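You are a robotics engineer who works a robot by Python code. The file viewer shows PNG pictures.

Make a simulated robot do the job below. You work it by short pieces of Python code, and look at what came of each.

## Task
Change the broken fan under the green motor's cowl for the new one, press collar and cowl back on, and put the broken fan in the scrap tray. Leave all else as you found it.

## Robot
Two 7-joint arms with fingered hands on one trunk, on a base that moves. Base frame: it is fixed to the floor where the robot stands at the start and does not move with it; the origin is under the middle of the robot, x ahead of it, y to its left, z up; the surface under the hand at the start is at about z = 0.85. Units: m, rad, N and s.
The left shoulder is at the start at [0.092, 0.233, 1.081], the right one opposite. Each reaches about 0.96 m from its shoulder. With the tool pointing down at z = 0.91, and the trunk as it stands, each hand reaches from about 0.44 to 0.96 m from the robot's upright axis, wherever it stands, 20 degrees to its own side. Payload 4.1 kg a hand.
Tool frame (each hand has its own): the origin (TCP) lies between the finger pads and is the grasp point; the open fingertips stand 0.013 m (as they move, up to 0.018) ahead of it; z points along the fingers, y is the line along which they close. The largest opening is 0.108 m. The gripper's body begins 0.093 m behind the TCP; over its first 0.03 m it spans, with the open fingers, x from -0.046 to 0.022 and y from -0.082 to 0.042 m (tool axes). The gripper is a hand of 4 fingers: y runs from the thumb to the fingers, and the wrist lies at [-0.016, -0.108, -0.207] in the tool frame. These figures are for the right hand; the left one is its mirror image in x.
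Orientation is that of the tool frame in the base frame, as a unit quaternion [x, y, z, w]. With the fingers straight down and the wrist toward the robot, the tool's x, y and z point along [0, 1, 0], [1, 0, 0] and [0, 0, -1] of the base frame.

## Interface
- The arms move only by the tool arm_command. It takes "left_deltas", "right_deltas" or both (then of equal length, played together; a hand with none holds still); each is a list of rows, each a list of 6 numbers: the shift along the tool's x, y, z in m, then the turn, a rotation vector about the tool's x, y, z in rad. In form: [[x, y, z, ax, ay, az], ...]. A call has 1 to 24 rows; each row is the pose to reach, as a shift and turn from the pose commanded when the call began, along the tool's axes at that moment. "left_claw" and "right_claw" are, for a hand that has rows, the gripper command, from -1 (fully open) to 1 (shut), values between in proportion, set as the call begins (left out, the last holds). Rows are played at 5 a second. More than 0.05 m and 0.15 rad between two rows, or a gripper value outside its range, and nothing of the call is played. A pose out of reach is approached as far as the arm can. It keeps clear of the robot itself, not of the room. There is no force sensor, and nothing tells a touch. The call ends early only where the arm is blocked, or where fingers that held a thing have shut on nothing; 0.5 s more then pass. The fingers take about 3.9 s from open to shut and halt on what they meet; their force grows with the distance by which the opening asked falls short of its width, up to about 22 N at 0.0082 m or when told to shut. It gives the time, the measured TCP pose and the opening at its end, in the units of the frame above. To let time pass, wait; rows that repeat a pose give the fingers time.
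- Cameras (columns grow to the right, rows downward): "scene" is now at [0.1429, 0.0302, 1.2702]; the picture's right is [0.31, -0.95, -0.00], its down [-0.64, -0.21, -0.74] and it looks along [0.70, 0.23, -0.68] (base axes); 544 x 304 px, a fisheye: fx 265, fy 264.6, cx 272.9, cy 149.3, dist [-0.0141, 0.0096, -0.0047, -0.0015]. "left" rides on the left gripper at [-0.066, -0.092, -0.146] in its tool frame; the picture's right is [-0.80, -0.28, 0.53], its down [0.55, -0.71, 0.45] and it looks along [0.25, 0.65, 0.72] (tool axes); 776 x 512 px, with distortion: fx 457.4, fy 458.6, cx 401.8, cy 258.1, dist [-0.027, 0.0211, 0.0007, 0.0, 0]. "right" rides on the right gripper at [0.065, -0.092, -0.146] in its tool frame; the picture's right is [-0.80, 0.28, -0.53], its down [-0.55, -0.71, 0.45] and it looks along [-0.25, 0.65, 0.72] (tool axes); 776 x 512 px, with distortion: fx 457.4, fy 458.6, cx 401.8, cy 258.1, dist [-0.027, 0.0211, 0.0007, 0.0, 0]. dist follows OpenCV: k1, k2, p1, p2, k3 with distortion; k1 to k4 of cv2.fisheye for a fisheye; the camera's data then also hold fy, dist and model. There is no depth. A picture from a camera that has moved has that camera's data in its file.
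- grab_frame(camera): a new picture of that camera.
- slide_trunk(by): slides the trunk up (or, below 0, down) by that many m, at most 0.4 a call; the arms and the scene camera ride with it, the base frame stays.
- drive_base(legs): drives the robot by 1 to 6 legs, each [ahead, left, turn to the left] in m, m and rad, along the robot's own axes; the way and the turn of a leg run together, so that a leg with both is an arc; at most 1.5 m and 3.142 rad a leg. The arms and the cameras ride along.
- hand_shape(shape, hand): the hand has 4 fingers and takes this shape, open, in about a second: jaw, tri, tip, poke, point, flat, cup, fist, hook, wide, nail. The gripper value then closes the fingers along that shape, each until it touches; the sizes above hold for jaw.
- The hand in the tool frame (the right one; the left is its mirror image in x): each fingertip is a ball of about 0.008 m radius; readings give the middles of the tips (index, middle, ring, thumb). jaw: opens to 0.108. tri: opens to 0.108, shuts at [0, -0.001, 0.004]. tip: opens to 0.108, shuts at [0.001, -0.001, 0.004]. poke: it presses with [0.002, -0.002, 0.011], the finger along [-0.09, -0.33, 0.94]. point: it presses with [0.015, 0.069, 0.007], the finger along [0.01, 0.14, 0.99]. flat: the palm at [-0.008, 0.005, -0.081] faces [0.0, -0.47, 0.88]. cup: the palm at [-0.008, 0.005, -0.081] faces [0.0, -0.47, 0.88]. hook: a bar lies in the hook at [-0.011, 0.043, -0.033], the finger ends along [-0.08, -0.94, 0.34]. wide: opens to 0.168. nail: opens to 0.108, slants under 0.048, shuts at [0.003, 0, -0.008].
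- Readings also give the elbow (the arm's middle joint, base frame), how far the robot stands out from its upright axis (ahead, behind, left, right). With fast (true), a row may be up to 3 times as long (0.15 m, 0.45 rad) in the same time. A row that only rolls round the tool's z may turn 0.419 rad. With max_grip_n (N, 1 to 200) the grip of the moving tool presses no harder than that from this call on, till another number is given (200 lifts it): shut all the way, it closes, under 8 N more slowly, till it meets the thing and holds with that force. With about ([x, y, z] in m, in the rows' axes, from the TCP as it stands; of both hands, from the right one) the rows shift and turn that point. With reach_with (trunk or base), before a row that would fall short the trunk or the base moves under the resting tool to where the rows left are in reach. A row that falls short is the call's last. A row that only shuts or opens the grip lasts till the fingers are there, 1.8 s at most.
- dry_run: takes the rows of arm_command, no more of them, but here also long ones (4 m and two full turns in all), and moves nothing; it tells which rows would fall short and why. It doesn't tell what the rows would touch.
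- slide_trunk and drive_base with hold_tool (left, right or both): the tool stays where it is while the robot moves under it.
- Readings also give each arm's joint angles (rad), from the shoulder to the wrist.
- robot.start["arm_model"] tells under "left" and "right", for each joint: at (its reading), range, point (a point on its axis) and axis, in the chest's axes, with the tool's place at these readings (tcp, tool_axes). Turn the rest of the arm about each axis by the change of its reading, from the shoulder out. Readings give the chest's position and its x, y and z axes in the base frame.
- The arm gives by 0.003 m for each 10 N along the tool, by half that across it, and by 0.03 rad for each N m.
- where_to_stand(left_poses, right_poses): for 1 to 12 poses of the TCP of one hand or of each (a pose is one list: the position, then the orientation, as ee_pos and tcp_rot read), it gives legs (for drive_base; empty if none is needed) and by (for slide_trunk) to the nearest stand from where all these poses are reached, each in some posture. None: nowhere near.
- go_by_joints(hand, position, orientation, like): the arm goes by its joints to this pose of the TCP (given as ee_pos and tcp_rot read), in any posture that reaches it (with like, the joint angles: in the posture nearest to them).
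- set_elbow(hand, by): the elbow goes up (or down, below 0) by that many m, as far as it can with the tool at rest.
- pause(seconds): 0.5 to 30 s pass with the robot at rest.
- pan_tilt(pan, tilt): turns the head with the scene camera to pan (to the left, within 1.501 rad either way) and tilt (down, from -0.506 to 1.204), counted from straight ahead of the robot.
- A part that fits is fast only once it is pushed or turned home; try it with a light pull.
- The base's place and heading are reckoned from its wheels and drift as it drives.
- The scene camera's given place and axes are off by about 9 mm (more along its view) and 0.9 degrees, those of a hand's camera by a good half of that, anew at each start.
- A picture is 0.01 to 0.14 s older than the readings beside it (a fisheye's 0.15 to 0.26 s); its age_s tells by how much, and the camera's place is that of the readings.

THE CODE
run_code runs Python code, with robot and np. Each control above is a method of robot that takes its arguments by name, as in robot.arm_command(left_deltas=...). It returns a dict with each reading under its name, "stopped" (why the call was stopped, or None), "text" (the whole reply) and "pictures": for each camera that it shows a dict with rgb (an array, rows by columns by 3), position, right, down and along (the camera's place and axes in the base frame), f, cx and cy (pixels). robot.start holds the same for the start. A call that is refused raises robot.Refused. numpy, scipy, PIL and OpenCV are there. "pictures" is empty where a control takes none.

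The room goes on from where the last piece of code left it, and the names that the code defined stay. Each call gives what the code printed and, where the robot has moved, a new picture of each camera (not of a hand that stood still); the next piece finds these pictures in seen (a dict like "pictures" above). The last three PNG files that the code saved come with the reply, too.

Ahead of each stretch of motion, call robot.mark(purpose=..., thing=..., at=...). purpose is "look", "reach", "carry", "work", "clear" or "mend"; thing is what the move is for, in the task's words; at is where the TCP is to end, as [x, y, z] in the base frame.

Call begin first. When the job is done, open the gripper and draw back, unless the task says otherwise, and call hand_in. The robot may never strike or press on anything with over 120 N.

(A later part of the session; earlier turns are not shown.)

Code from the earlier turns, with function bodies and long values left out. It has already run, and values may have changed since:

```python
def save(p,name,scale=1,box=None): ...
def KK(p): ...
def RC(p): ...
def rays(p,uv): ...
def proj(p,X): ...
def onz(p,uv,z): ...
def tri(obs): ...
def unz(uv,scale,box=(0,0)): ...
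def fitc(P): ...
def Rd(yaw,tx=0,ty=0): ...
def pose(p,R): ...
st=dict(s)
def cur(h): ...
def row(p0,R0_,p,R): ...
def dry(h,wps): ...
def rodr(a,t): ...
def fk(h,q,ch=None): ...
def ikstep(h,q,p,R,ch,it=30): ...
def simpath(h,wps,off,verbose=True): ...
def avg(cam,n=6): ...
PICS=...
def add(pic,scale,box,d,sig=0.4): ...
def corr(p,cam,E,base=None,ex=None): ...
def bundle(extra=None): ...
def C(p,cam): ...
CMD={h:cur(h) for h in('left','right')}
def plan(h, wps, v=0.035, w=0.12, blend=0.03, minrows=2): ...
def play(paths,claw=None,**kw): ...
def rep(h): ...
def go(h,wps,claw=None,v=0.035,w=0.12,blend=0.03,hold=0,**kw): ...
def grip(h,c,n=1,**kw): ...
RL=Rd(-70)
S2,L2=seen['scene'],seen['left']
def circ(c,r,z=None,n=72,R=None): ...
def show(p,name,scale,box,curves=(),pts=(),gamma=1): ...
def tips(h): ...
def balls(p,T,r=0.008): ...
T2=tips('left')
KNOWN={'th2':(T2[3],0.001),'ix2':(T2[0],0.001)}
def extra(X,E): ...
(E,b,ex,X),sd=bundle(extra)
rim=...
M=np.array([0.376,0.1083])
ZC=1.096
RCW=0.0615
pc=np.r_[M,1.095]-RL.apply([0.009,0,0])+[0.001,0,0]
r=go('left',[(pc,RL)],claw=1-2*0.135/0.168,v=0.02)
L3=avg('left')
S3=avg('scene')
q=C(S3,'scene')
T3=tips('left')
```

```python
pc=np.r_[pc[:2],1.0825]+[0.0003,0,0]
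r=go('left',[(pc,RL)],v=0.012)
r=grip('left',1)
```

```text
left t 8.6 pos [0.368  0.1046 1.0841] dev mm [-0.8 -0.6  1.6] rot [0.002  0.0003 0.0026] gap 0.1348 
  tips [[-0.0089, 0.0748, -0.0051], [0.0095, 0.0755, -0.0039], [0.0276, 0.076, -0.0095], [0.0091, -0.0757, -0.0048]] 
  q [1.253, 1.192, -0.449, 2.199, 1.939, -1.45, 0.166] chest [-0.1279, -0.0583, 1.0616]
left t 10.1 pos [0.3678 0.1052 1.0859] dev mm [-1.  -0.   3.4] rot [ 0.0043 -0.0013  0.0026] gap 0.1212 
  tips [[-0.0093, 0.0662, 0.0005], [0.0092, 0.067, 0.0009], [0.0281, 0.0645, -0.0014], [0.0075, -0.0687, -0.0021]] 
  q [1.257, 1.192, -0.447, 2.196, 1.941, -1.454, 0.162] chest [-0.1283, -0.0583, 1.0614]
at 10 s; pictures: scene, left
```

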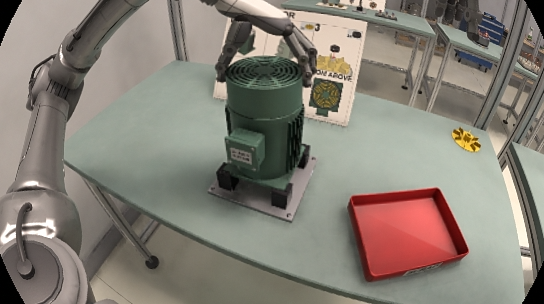

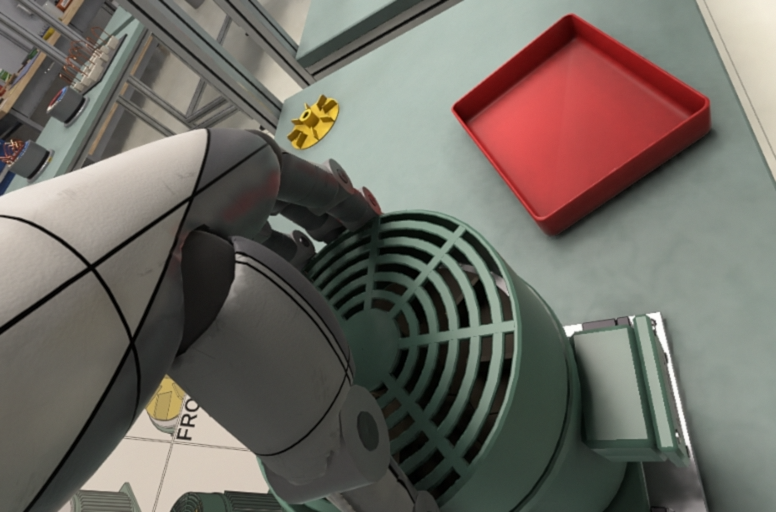

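```python
L4=avg('left');S4=avg('scene');P4=cur('left');T4=tips('left');CM4=CMD['left']
robot.mark(purpose='work',thing="green motor's cowl",at=(pc+[0,0,0.03]).tolist())
r=go('left',[(pc+[0,0,0.03],RL)],v=0.005)
```

```text
left t 12.2 pos [0.3681 0.1034 1.1143] dev mm [-0.7 -1.8  1.8] rot [ 0.005  -0.0052  0.0029] gap 0.1198 
  tips [[-0.0088, 0.065, 0.0013], [0.0097, 0.068, 0.0013], [0.028, 0.0647, -0.0017], [0.0078, -0.0678, -0.0015]] 
  q [1.318, 1.183, -0.44, 2.15, 1.977, -1.492, 0.173] chest [-0.127, -0.0576, 1.0611]
at 12 s; pictures: scene, left
```

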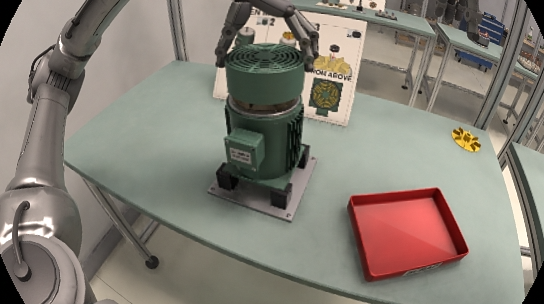

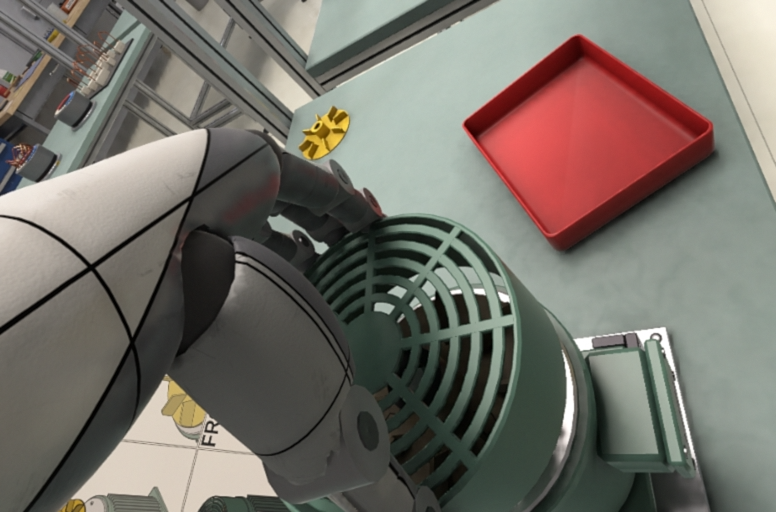

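```python
L5=avg('left');S5=avg('scene');P5=cur('left')
PK=np.array([0.40,0.36,0.894])
wp=[(pc+[0,0,0.085],RL),([0.39,0.30,1.165],RL),([PK[0],PK[1],1.05],RL),(PK+[0,0,0.02],RL)]
print(dry('left',wp))
robot.mark(purpose='carry',thing="green motor's cowl",at=PK.tolist())
r=go('left',wp,v=0.035,blend=0.025)
```

```text
every row is in reach
left t 16.9 pos [0.3982 0.3595 0.9172] dev mm [-1.8 -0.5  3.2] rot [ 0.0046 -0.0032  0.0029] gap 0.1197 
  tips [[-0.0099, 0.0637, 0.0009], [0.0093, 0.0668, 0.0015], [0.0271, 0.0634, -0.001], [0.0079, -0.0692, -0.0018]] 
  q [0.525, 1.504, -0.225, 1.92, 2.044, -1.326, -0.682] chest [-0.1276, -0.0581, 1.0601]
at 17 s; pictures: scene, left
```

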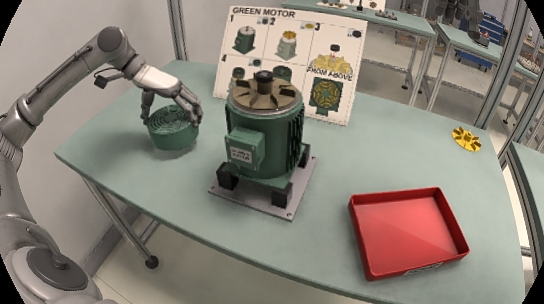

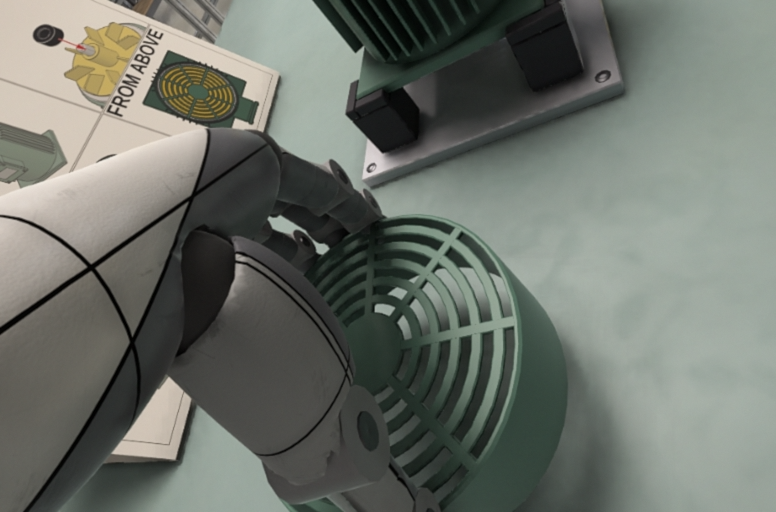

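```python
L6=avg('left');S6=avg('scene');P6=cur('left')
show(C(S6,'scene'),'a.png',14,(220,55,310,130),gamma=0.6)
show(C(L6,'left'),'b.png',5,(340,0,640,200),pts=[X['h1'],X['h4']],gamma=0.8)
show(C(L5,'left'),'c.png',4,(300,200,700,512),gamma=0.7)
```

```text
at 17 s; pictures: a.png, b.png, c.png
```

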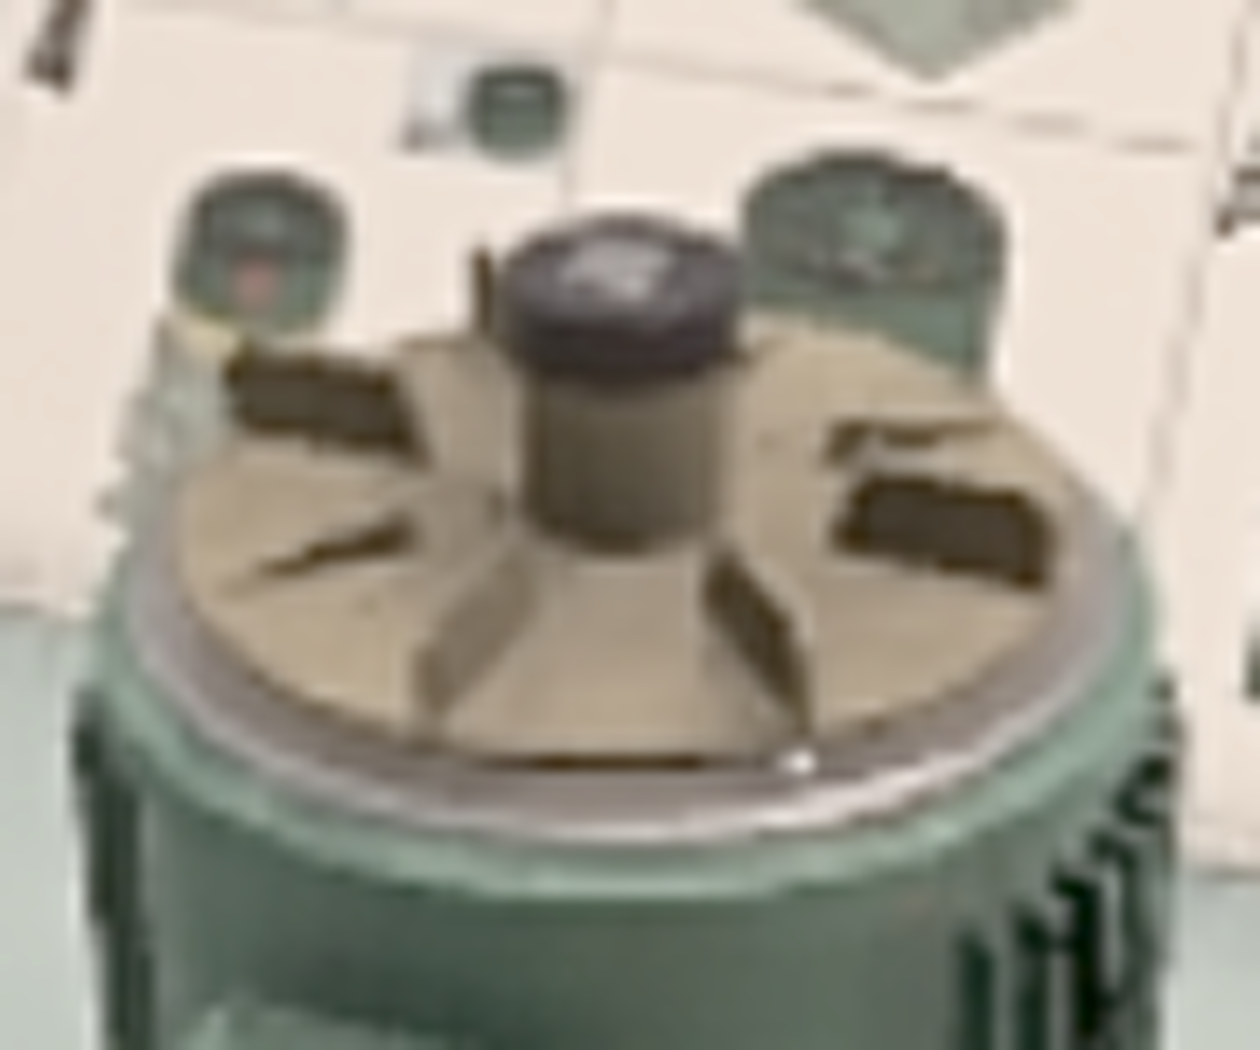

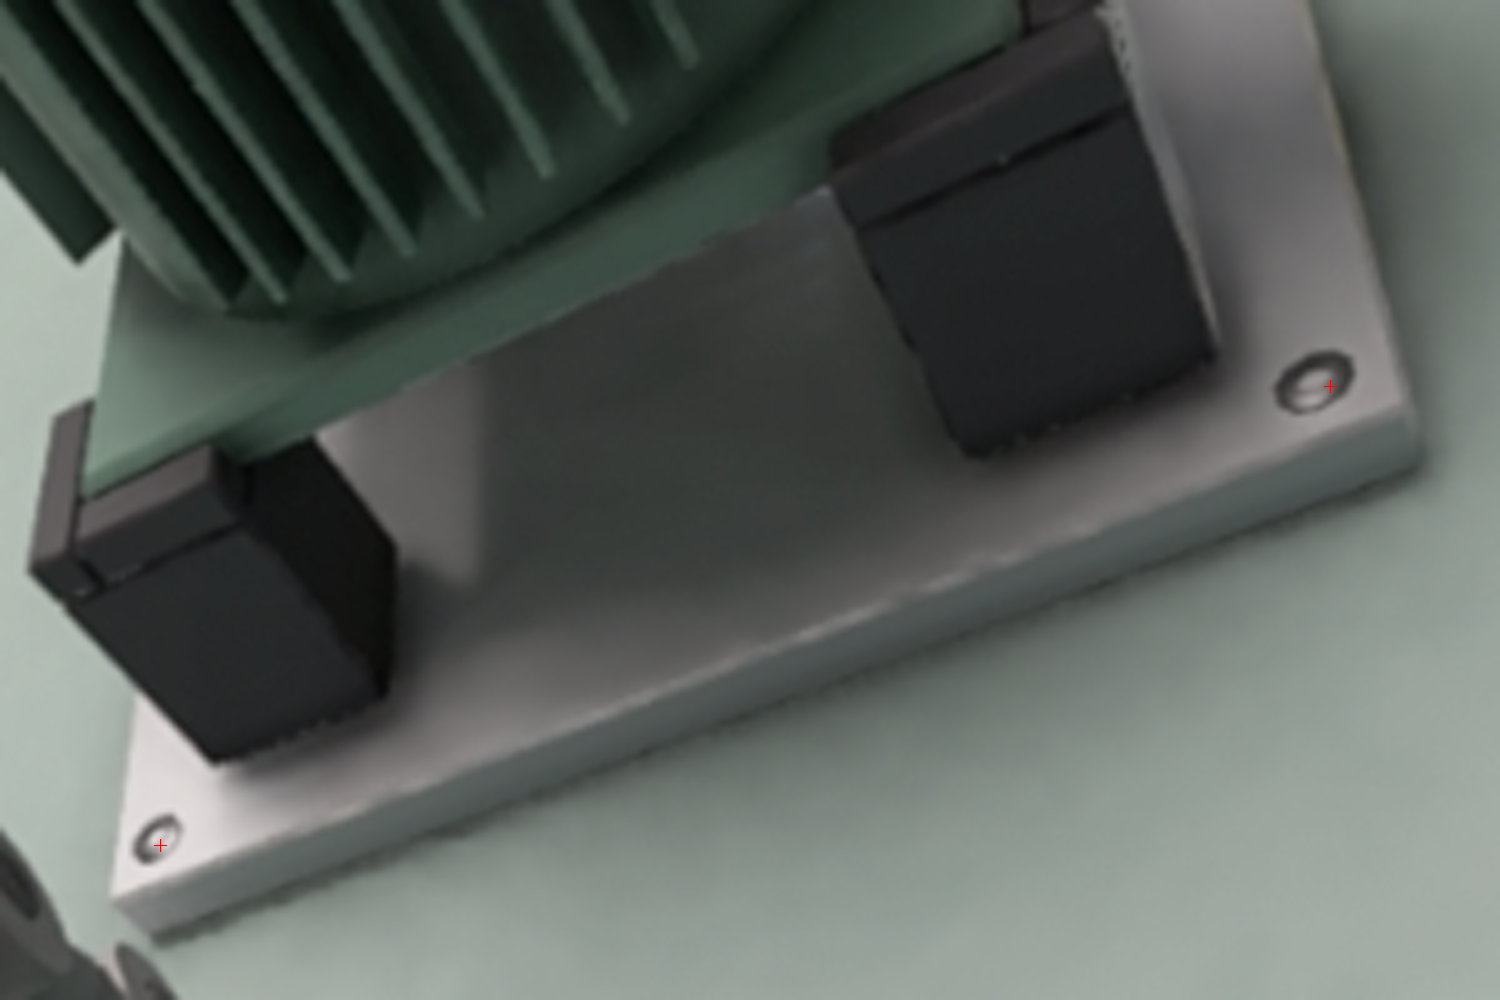

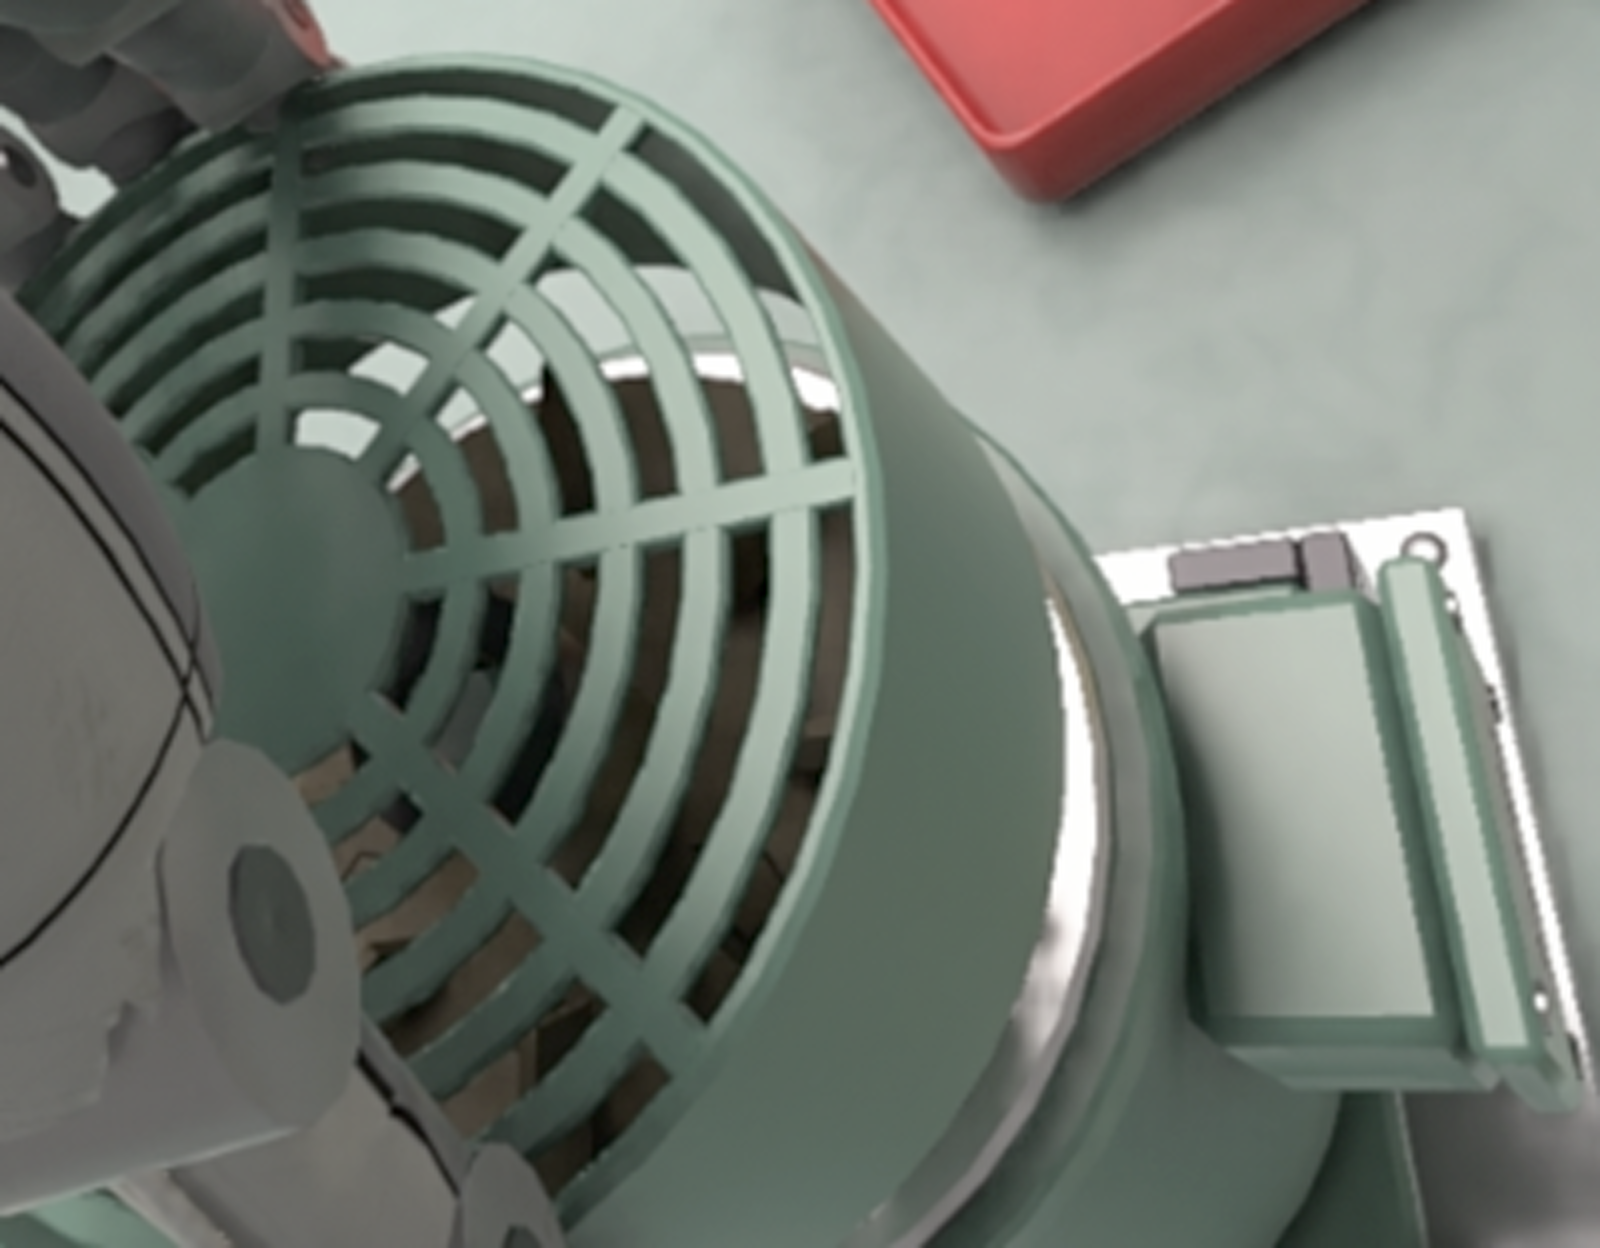

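```python
PICS['L6']=('left',L6,1);PICS['L3']=('left',L3,1);PICS['S3']=('scene',S3,1)
add('L6',5,(340,0),dict(h1=[1315,383],h4=[158,840]))
add('L6',1,(0,0),dict(fa=[201.5,93],col=[48.5,34.5]),0.7)
add('L3',14,(280,90),dict(hub=[420,410]))
add('S3',8,(185,0),dict(fa=[1128,759],cw=[631,564],col=[1197,389],th3=[254,565],ix3=[1027,590]),0.6)
KNOWN.update(th3=(T3[3],0.001),ix3=(T3[0],0.0015))
(E,b,ex,X),sd=bundle(extra)
print(E,b)
for k in ('h1','h4','cw','hub','bl','br'): print(k,X[k],sd[3][k])
def zat(p,uv,xy):
    d=rays(p,uv)[0];o=p['position'];t=np.dot(np.array(xy[:2])-o[:2],d[:2])/np.dot(d[:2],d[:2]);return o+t*d
q=C(L6,'left')
for a_,b_ in (([1412,403],[1420,462]),([111,897],[158,941])):
    t=onz(q,unz(a_,5,(340,0)),X['h1'][2])[0];print(t,zat(q,unz(b_,5,(340,0)),t))
q=C(S6,'scene');BB=(220,55)
print('shaft top',zat(q,unz([620,262],14,BB),M),'collar L',zat(q,unz([497,280],14,BB),M),zat(q,unz([745,280],14,BB),M))
show(q,'a.png',14,(220,55,310,130),[circ(M,0.0142,1.086),circ(M,0.0142,1.078),circ(M,0.012,1.054),circ(M,0.052,1.054),circ(M,0.059,1.05),circ(M,0.0615,1.043)],gamma=0.6)
q=C(L6,'left');cc=P6[0]+P6[1].apply(P4[1].inv().apply(np.r_[M,ZC]-P4[0]))+[0,0,-0.001];print(cc)
show(q,'b.png',4,(300,200,620,512),[circ(cc,RCW),circ(cc-[0,0,0.053],RCW)],[cc],gamma=0.8)
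```

```text
S0 rms 0.32 []
R0 rms 0.26 []
L0 rms 0.26 []
S1 rms 0.29 []
R1 rms 0.23 []
L1 rms 0.23 []
L2 rms 0.13 []
S2 rms 0.13 []
L6 rms 0.76 [('fa', array([-2.1, -0.2]))]
L3 rms 0.14 []
S3 rms 0.15 []
[[-0.0018 -0.0066 -0.0024  0.0081  0.003  -0.007 ]
 [-0.0006  0.0033 -0.0005 -0.0038  0.0018 -0.0011]
 [ 0.0008  0.002  -0.002   0.0001 -0.0055  0.0031]] [0.     0.0005 0.0031]
h1 [0.2984 0.1974 0.8594] [0.001  0.0009 0.0012]
h4 [0.4645 0.1867 0.8594] [0.001  0.001  0.0012]
cw [0.3764 0.1091 1.0967] [0.0011 0.0007 0.001 ]
hub [ 0.695  -0.4328  0.878 ] [0.0064 0.0075 0.0054]
bl [0.6319 0.3787 0.8522] [0.0019 0.0013 0.0026]
br [ 0.6142 -0.0413  0.8544] [0.0018 0.0013 0.0022]
[0.2898 0.2068 0.8594] [0.2906 0.2068 0.8505]
[0.4724 0.1942 0.8594] [0.4724 0.1942 0.8473]
shaft top [0.3757 0.1091 1.0891] collar L [0.3703 0.1221 1.0873] [0.3802 0.0955 1.0868]
[0.4064 0.3626 0.9263]
at 17 s; pictures: a.png, b.png
```

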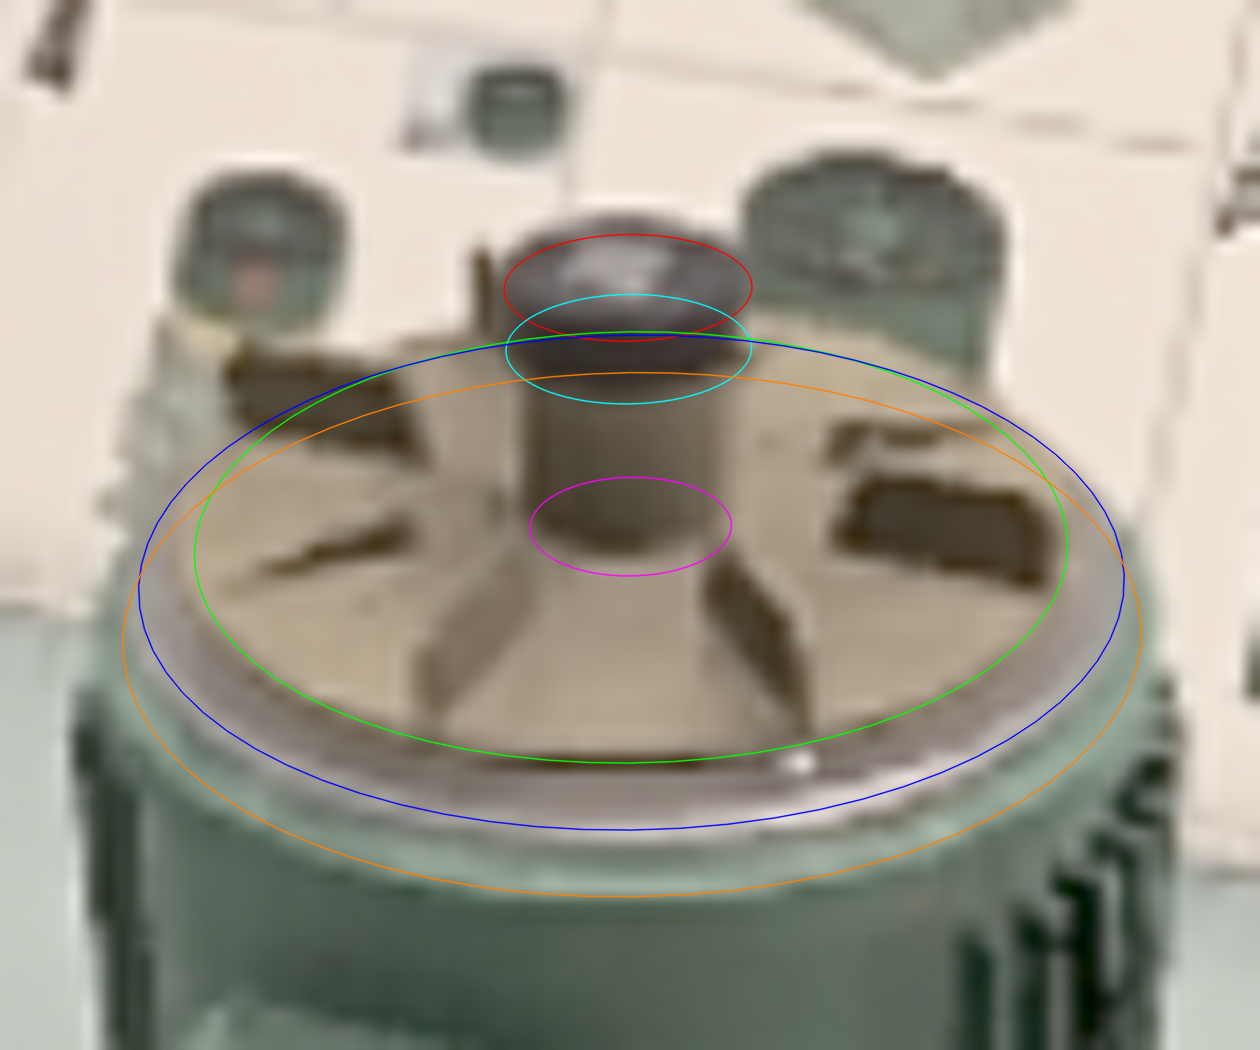

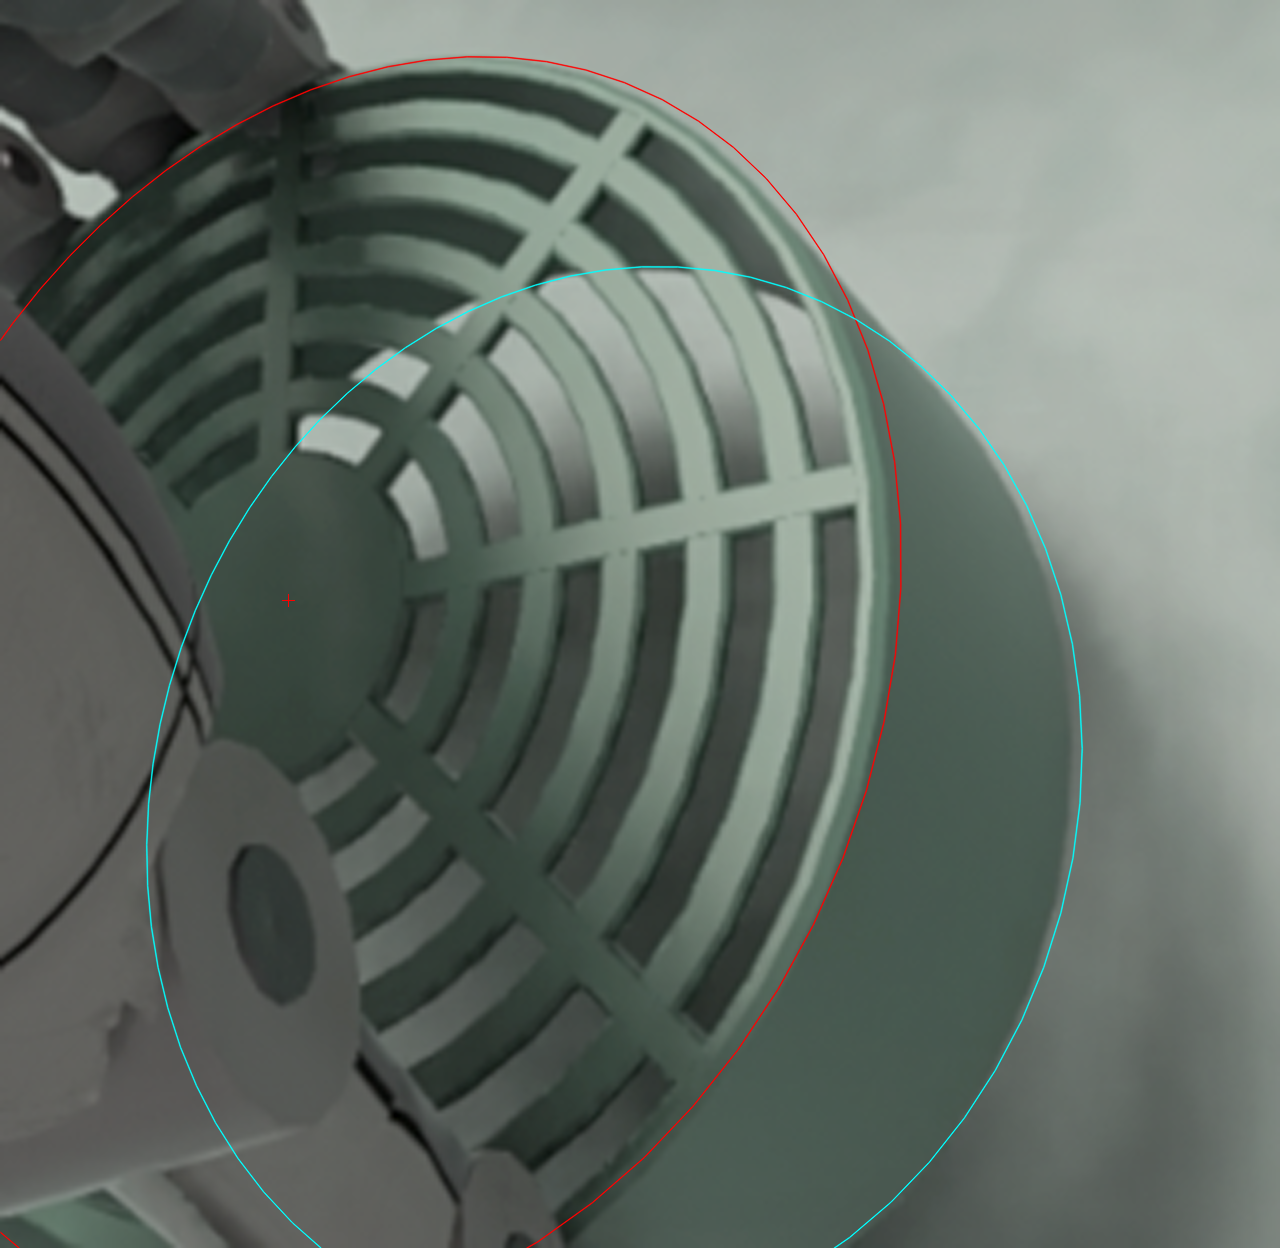

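```python
PK=np.array([0.40,0.36,0.8893])
r=go('left',[(PK,RL)],v=0.008)
PKm=cur('left')
robot.mark(purpose='clear',thing="green motor's cowl",at=(PK+[0,0,0.06]).tolist())
r=grip('left',1-2*0.142/0.168)
L7=avg('left',3);S7=avg('scene',3)
r=go('left',[(PK+[0,0,0.06],RL)],v=0.03)
L7b=avg('left',3)
M=np.array([0.376,0.109])
robot.mark(purpose='reach',thing="collar",at=[*M,1.088])
r=robot.hand_shape(shape='tri',hand='left');st.update(r)
r=go('left',[([0.39,0.30,1.15],RL),([*M,1.15],RL),([*M,1.118],RL)],claw=1-2*0.045/0.108,v=0.04,blend=0.04)
```

```text
left t 18.4 pos [0.3977 0.3603 0.8922] dev mm [-2.3  0.3  2.9] rot [ 0.0046 -0.0032  0.0029] gap 0.1195 
  tips [[-0.0099, 0.0637, 0.0009], [0.0093, 0.0668, 0.0015], [0.0268, 0.0631, -0.0005], [0.0079, -0.0692, -0.0018]] 
  q [0.483, 1.487, -0.236, 1.93, 2.012, -1.29, -0.702] chest [-0.1276, -0.0581, 1.0601]
left t 19.7 pos [0.3977 0.3603 0.8926] dev mm [-2.3  0.3  3.3] rot [ 0.005  -0.0052  0.0029] gap 0.1416 
  tips [[-0.0089, 0.0786, -0.0086], [0.0098, 0.0791, -0.0072], [0.0272, 0.0784, -0.0101], [0.0099, -0.0794, -0.0049]] 
  q [0.483, 1.487, -0.236, 1.93, 2.012, -1.29, -0.702] chest [-0.1277, -0.0581, 1.0601]
left t 21.0 pos [0.3975 0.3587 0.9515] dev mm [-2.5 -1.3  2.2] rot [ 0.005  -0.0052  0.0029] gap 0.1421 
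  tips [[-0.0069, 0.0801, -0.0076], [0.0098, 0.0791, -0.0072], [0.0266, 0.079, -0.0122], [0.0099, -0.0794, -0.0049]] 
  q [0.581, 1.517, -0.201, 1.902, 2.079, -1.384, -0.649] chest [-0.1276, -0.0581, 1.0601]
left t 24.9 pos [0.3741 0.1084 1.1193] dev mm [-1.9 -0.6  1.3] rot [ 0.0066 -0.0029  0.0029] gap 0.0445 
  tips [[-0.008, 0.0308, 0.0044], [0.0085, 0.0303, 0.0041], [0.0267, -0.0075, -0.0602], [0.0032, -0.0303, 0.0027]] 
  q [1.332, 1.18, -0.443, 2.119, 1.983, -1.508, 0.155] chest [-0.1271, -0.0577, 1.0622]
at 25 s; pictures: scene, left
```

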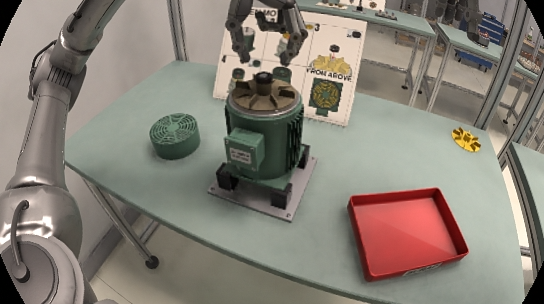

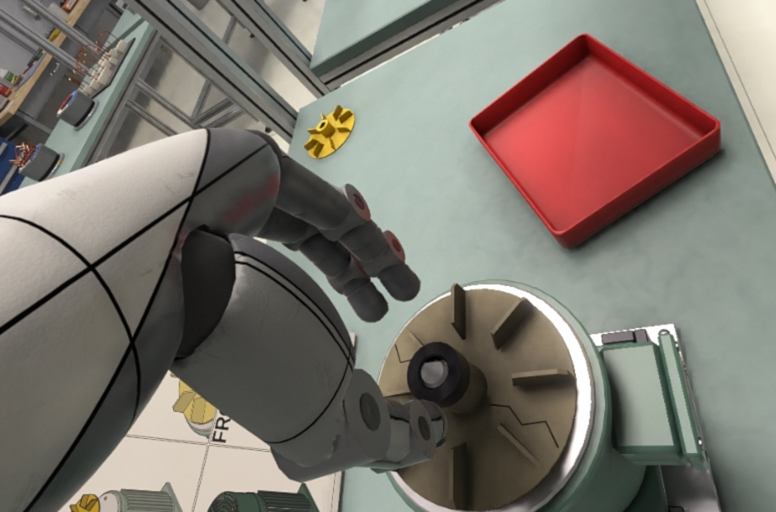

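```python
L8=avg('left');S8=avg('scene');P8=cur('left');T8=tips('left')
q=C(L8,'left')
show(q,'a.png',12,(395,330,495,430),gamma=0.55)
cv=[circ(M,0.014,1.0885),circ(M,0.014,1.0802),circ(M,0.012,1.057),circ(M,0.052,1.056),circ(M,0.059,1.05)]
show(q,'b.png',5,(360,270,640,512),cv+balls(q,T8),gamma=0.7)
q=C(S8,'scene')
show(q,'c.png',10,(215,20,320,130),cv+balls(q,T8),gamma=0.7)
```

```text
at 25 s; pictures: a.png, b.png, c.png
```

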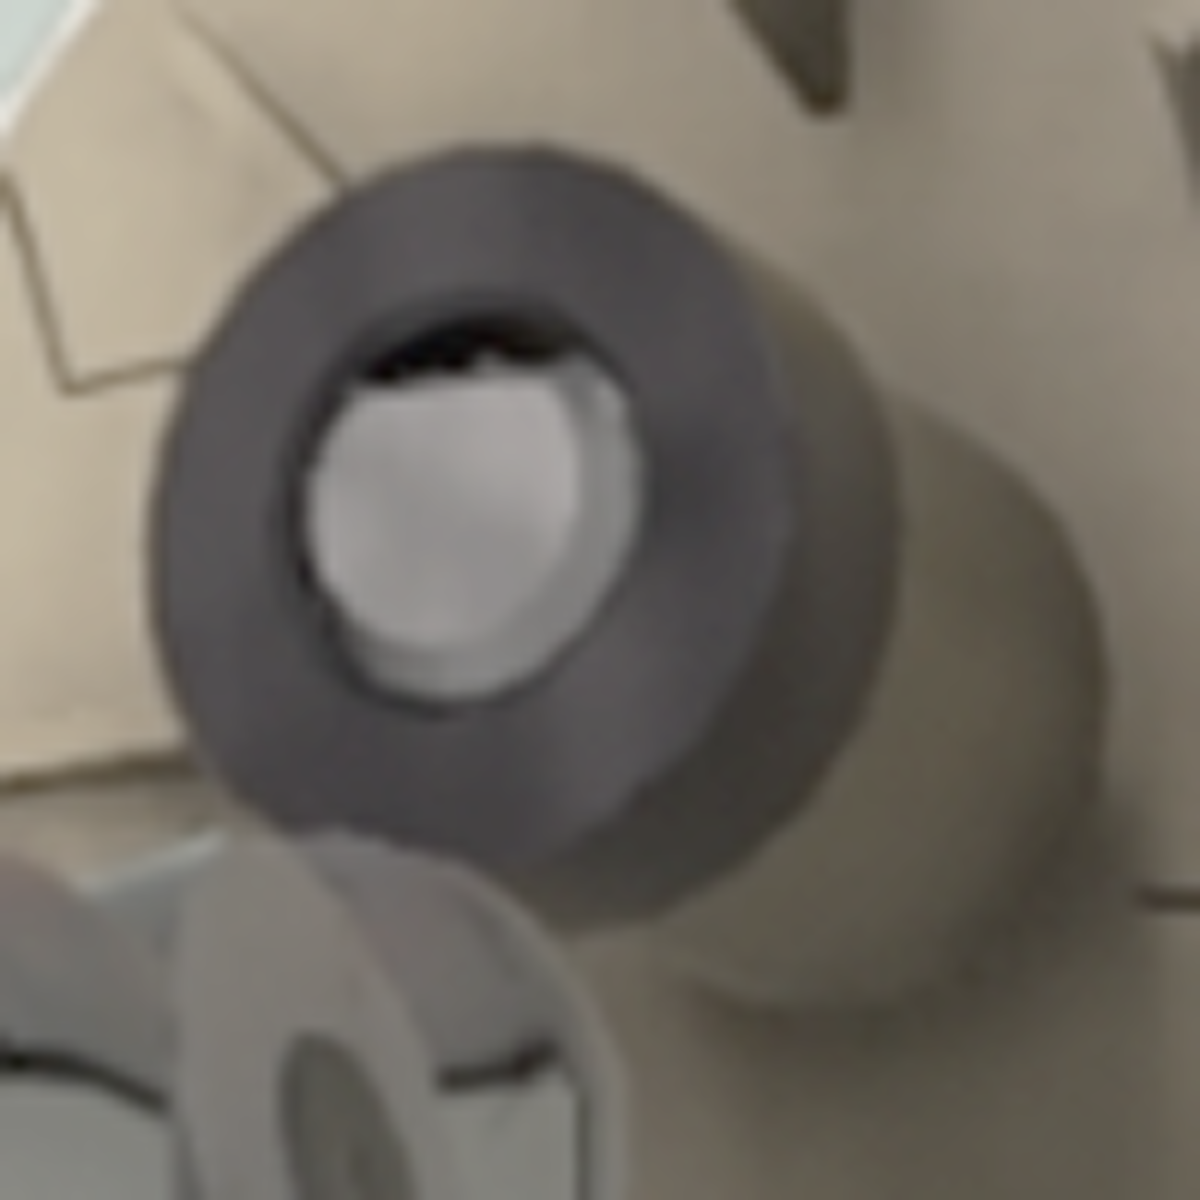

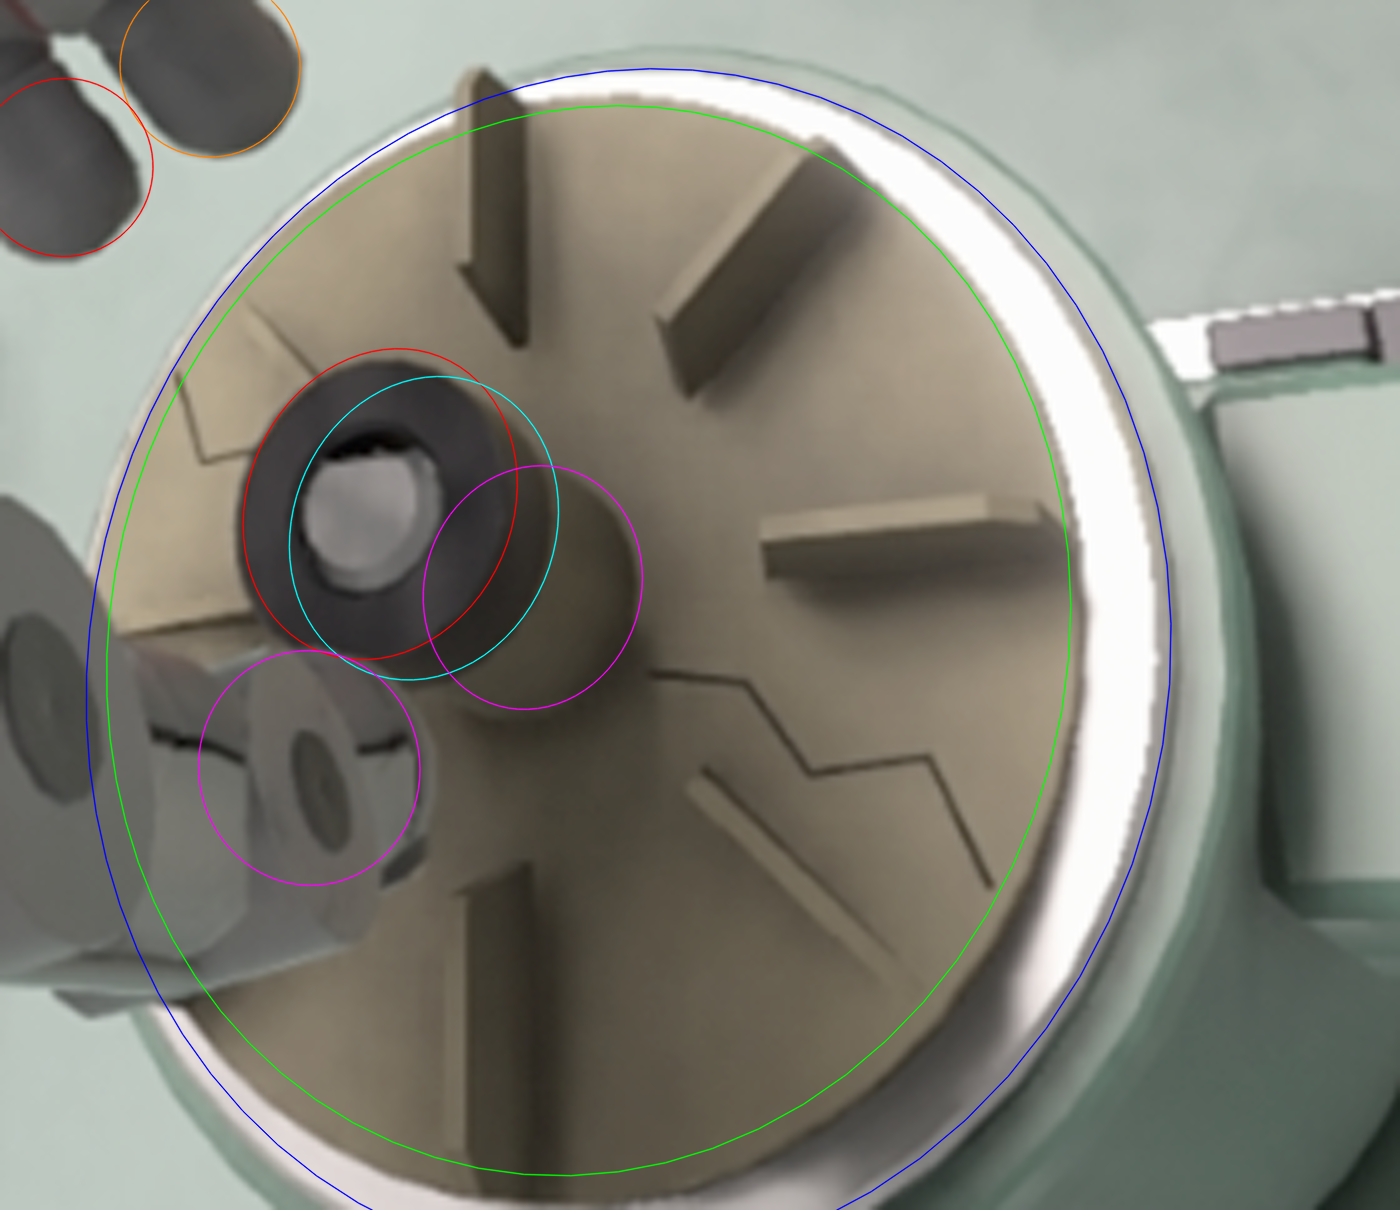

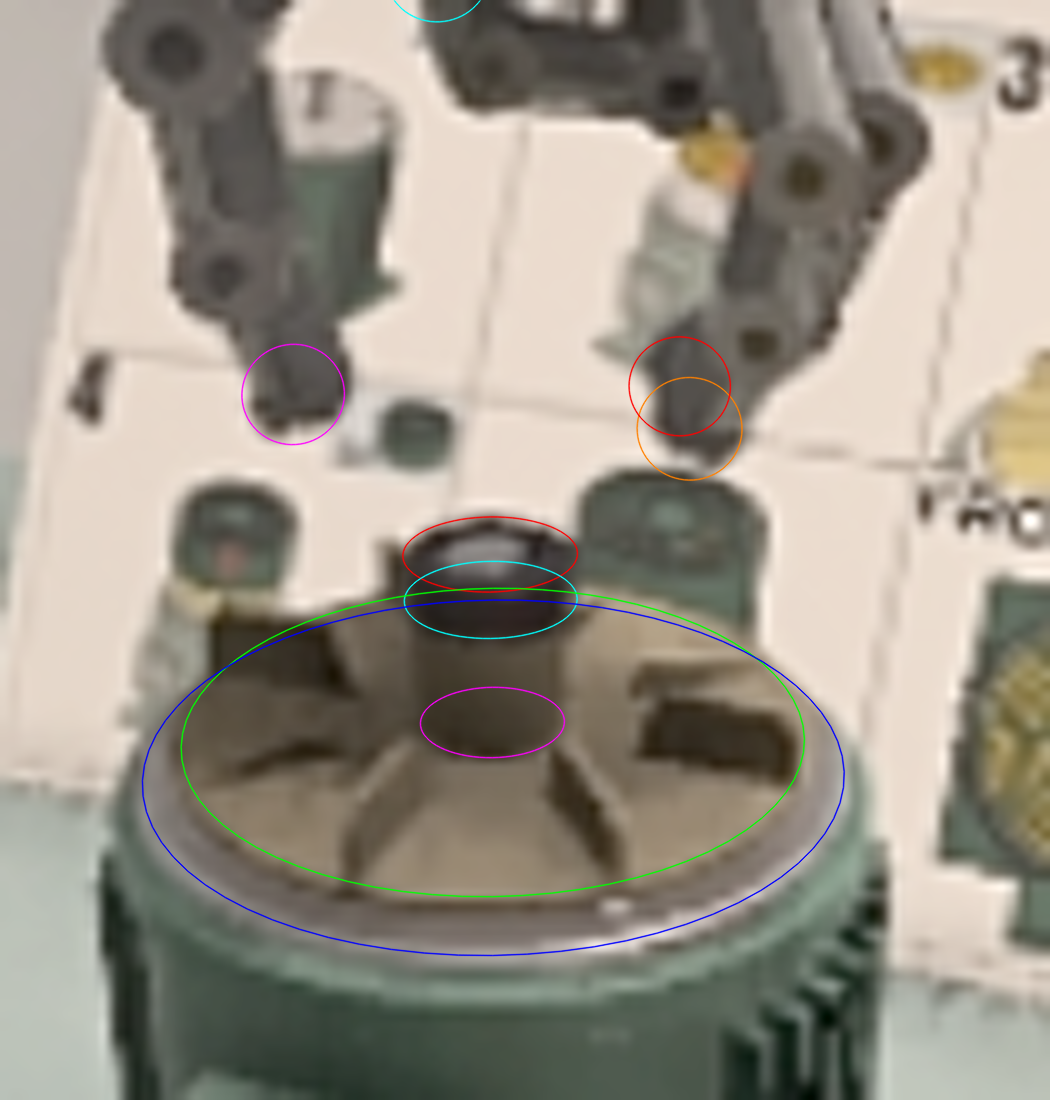

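```python
q=C(L8,'left')
fl=onz(q,unz([[365,388],[555,370]],12,(395,330)),1.0895);d=fl[1]-fl[0];print('flat dir',np.degrees(np.arctan2(d[1],d[0])))
for a_,b_ in (([762,532],[985,504]),([463,262],[465,85]),([661,315],[810,145]),([457,895],[457,1140])):
    t=onz(q,unz([a_,b_],5,(360,270)),1.067);d=t[1]-t[0];print('blade',np.degrees(np.arctan2(d[1],d[0])),t)
M=np.array([0.376,0.1097])
pcol=CMD['left'][0]+[0.0011,0.002,-0.0313]
r=go('left',[(pcol,RL)],claw=1-2*0.038/0.108,v=0.014)
L9=avg('left');S9=avg('scene');T9=tips('left');print(T9)
cv=[circ(M,0.014,1.0885),circ(M,0.014,1.0802)]
q=C(L9,'left');show(q,'b.png',8,(330,260,490,420),cv+balls(q,T9),gamma=0.7)
q=C(S9,'scene');show(q,'c.png',14,(230,45,300,110),cv+balls(q,T9),gamma=0.7)
```

```text
flat dir 174.8690535027733
blade 177.86265220476332 [[0.3481 0.1108 1.067 ]
 [0.328  0.1115 1.067 ]]
blade -93.71377856284424 [[0.3766 0.078  1.067 ]
 [0.3753 0.0577 1.067 ]]
blade -140.4452106646476 [[0.3557 0.0883 1.067 ]
 [0.3388 0.0744 1.067 ]]
blade 87.12359397131472 [[0.3804 0.139  1.067 ]
 [0.3814 0.1587 1.067 ]]
left t 26.1 pos [0.3751 0.1086 1.0895] dev mm [-2.  -2.4  2.8] rot [ 0.0046 -0.0032  0.0029] gap 0.0369 
  tips [[-0.0096, 0.0263, 0.005], [0.0091, 0.027, 0.0042], [0.0272, -0.0084, -0.0601], [0.0016, -0.0272, 0.0025]] 
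  q [1.257, 1.19, -0.447, 2.168, 1.943, -1.463, 0.14] chest [-0.1272, -0.058, 1.0622]
[[0.3752 0.0806 1.0844]
 [0.393  0.0864 1.0853]
 [0.3975 0.1256 1.1498]
 [0.3672 0.1347 1.0871]]
at 26 s; pictures: scene, left, b.png, c.png
```

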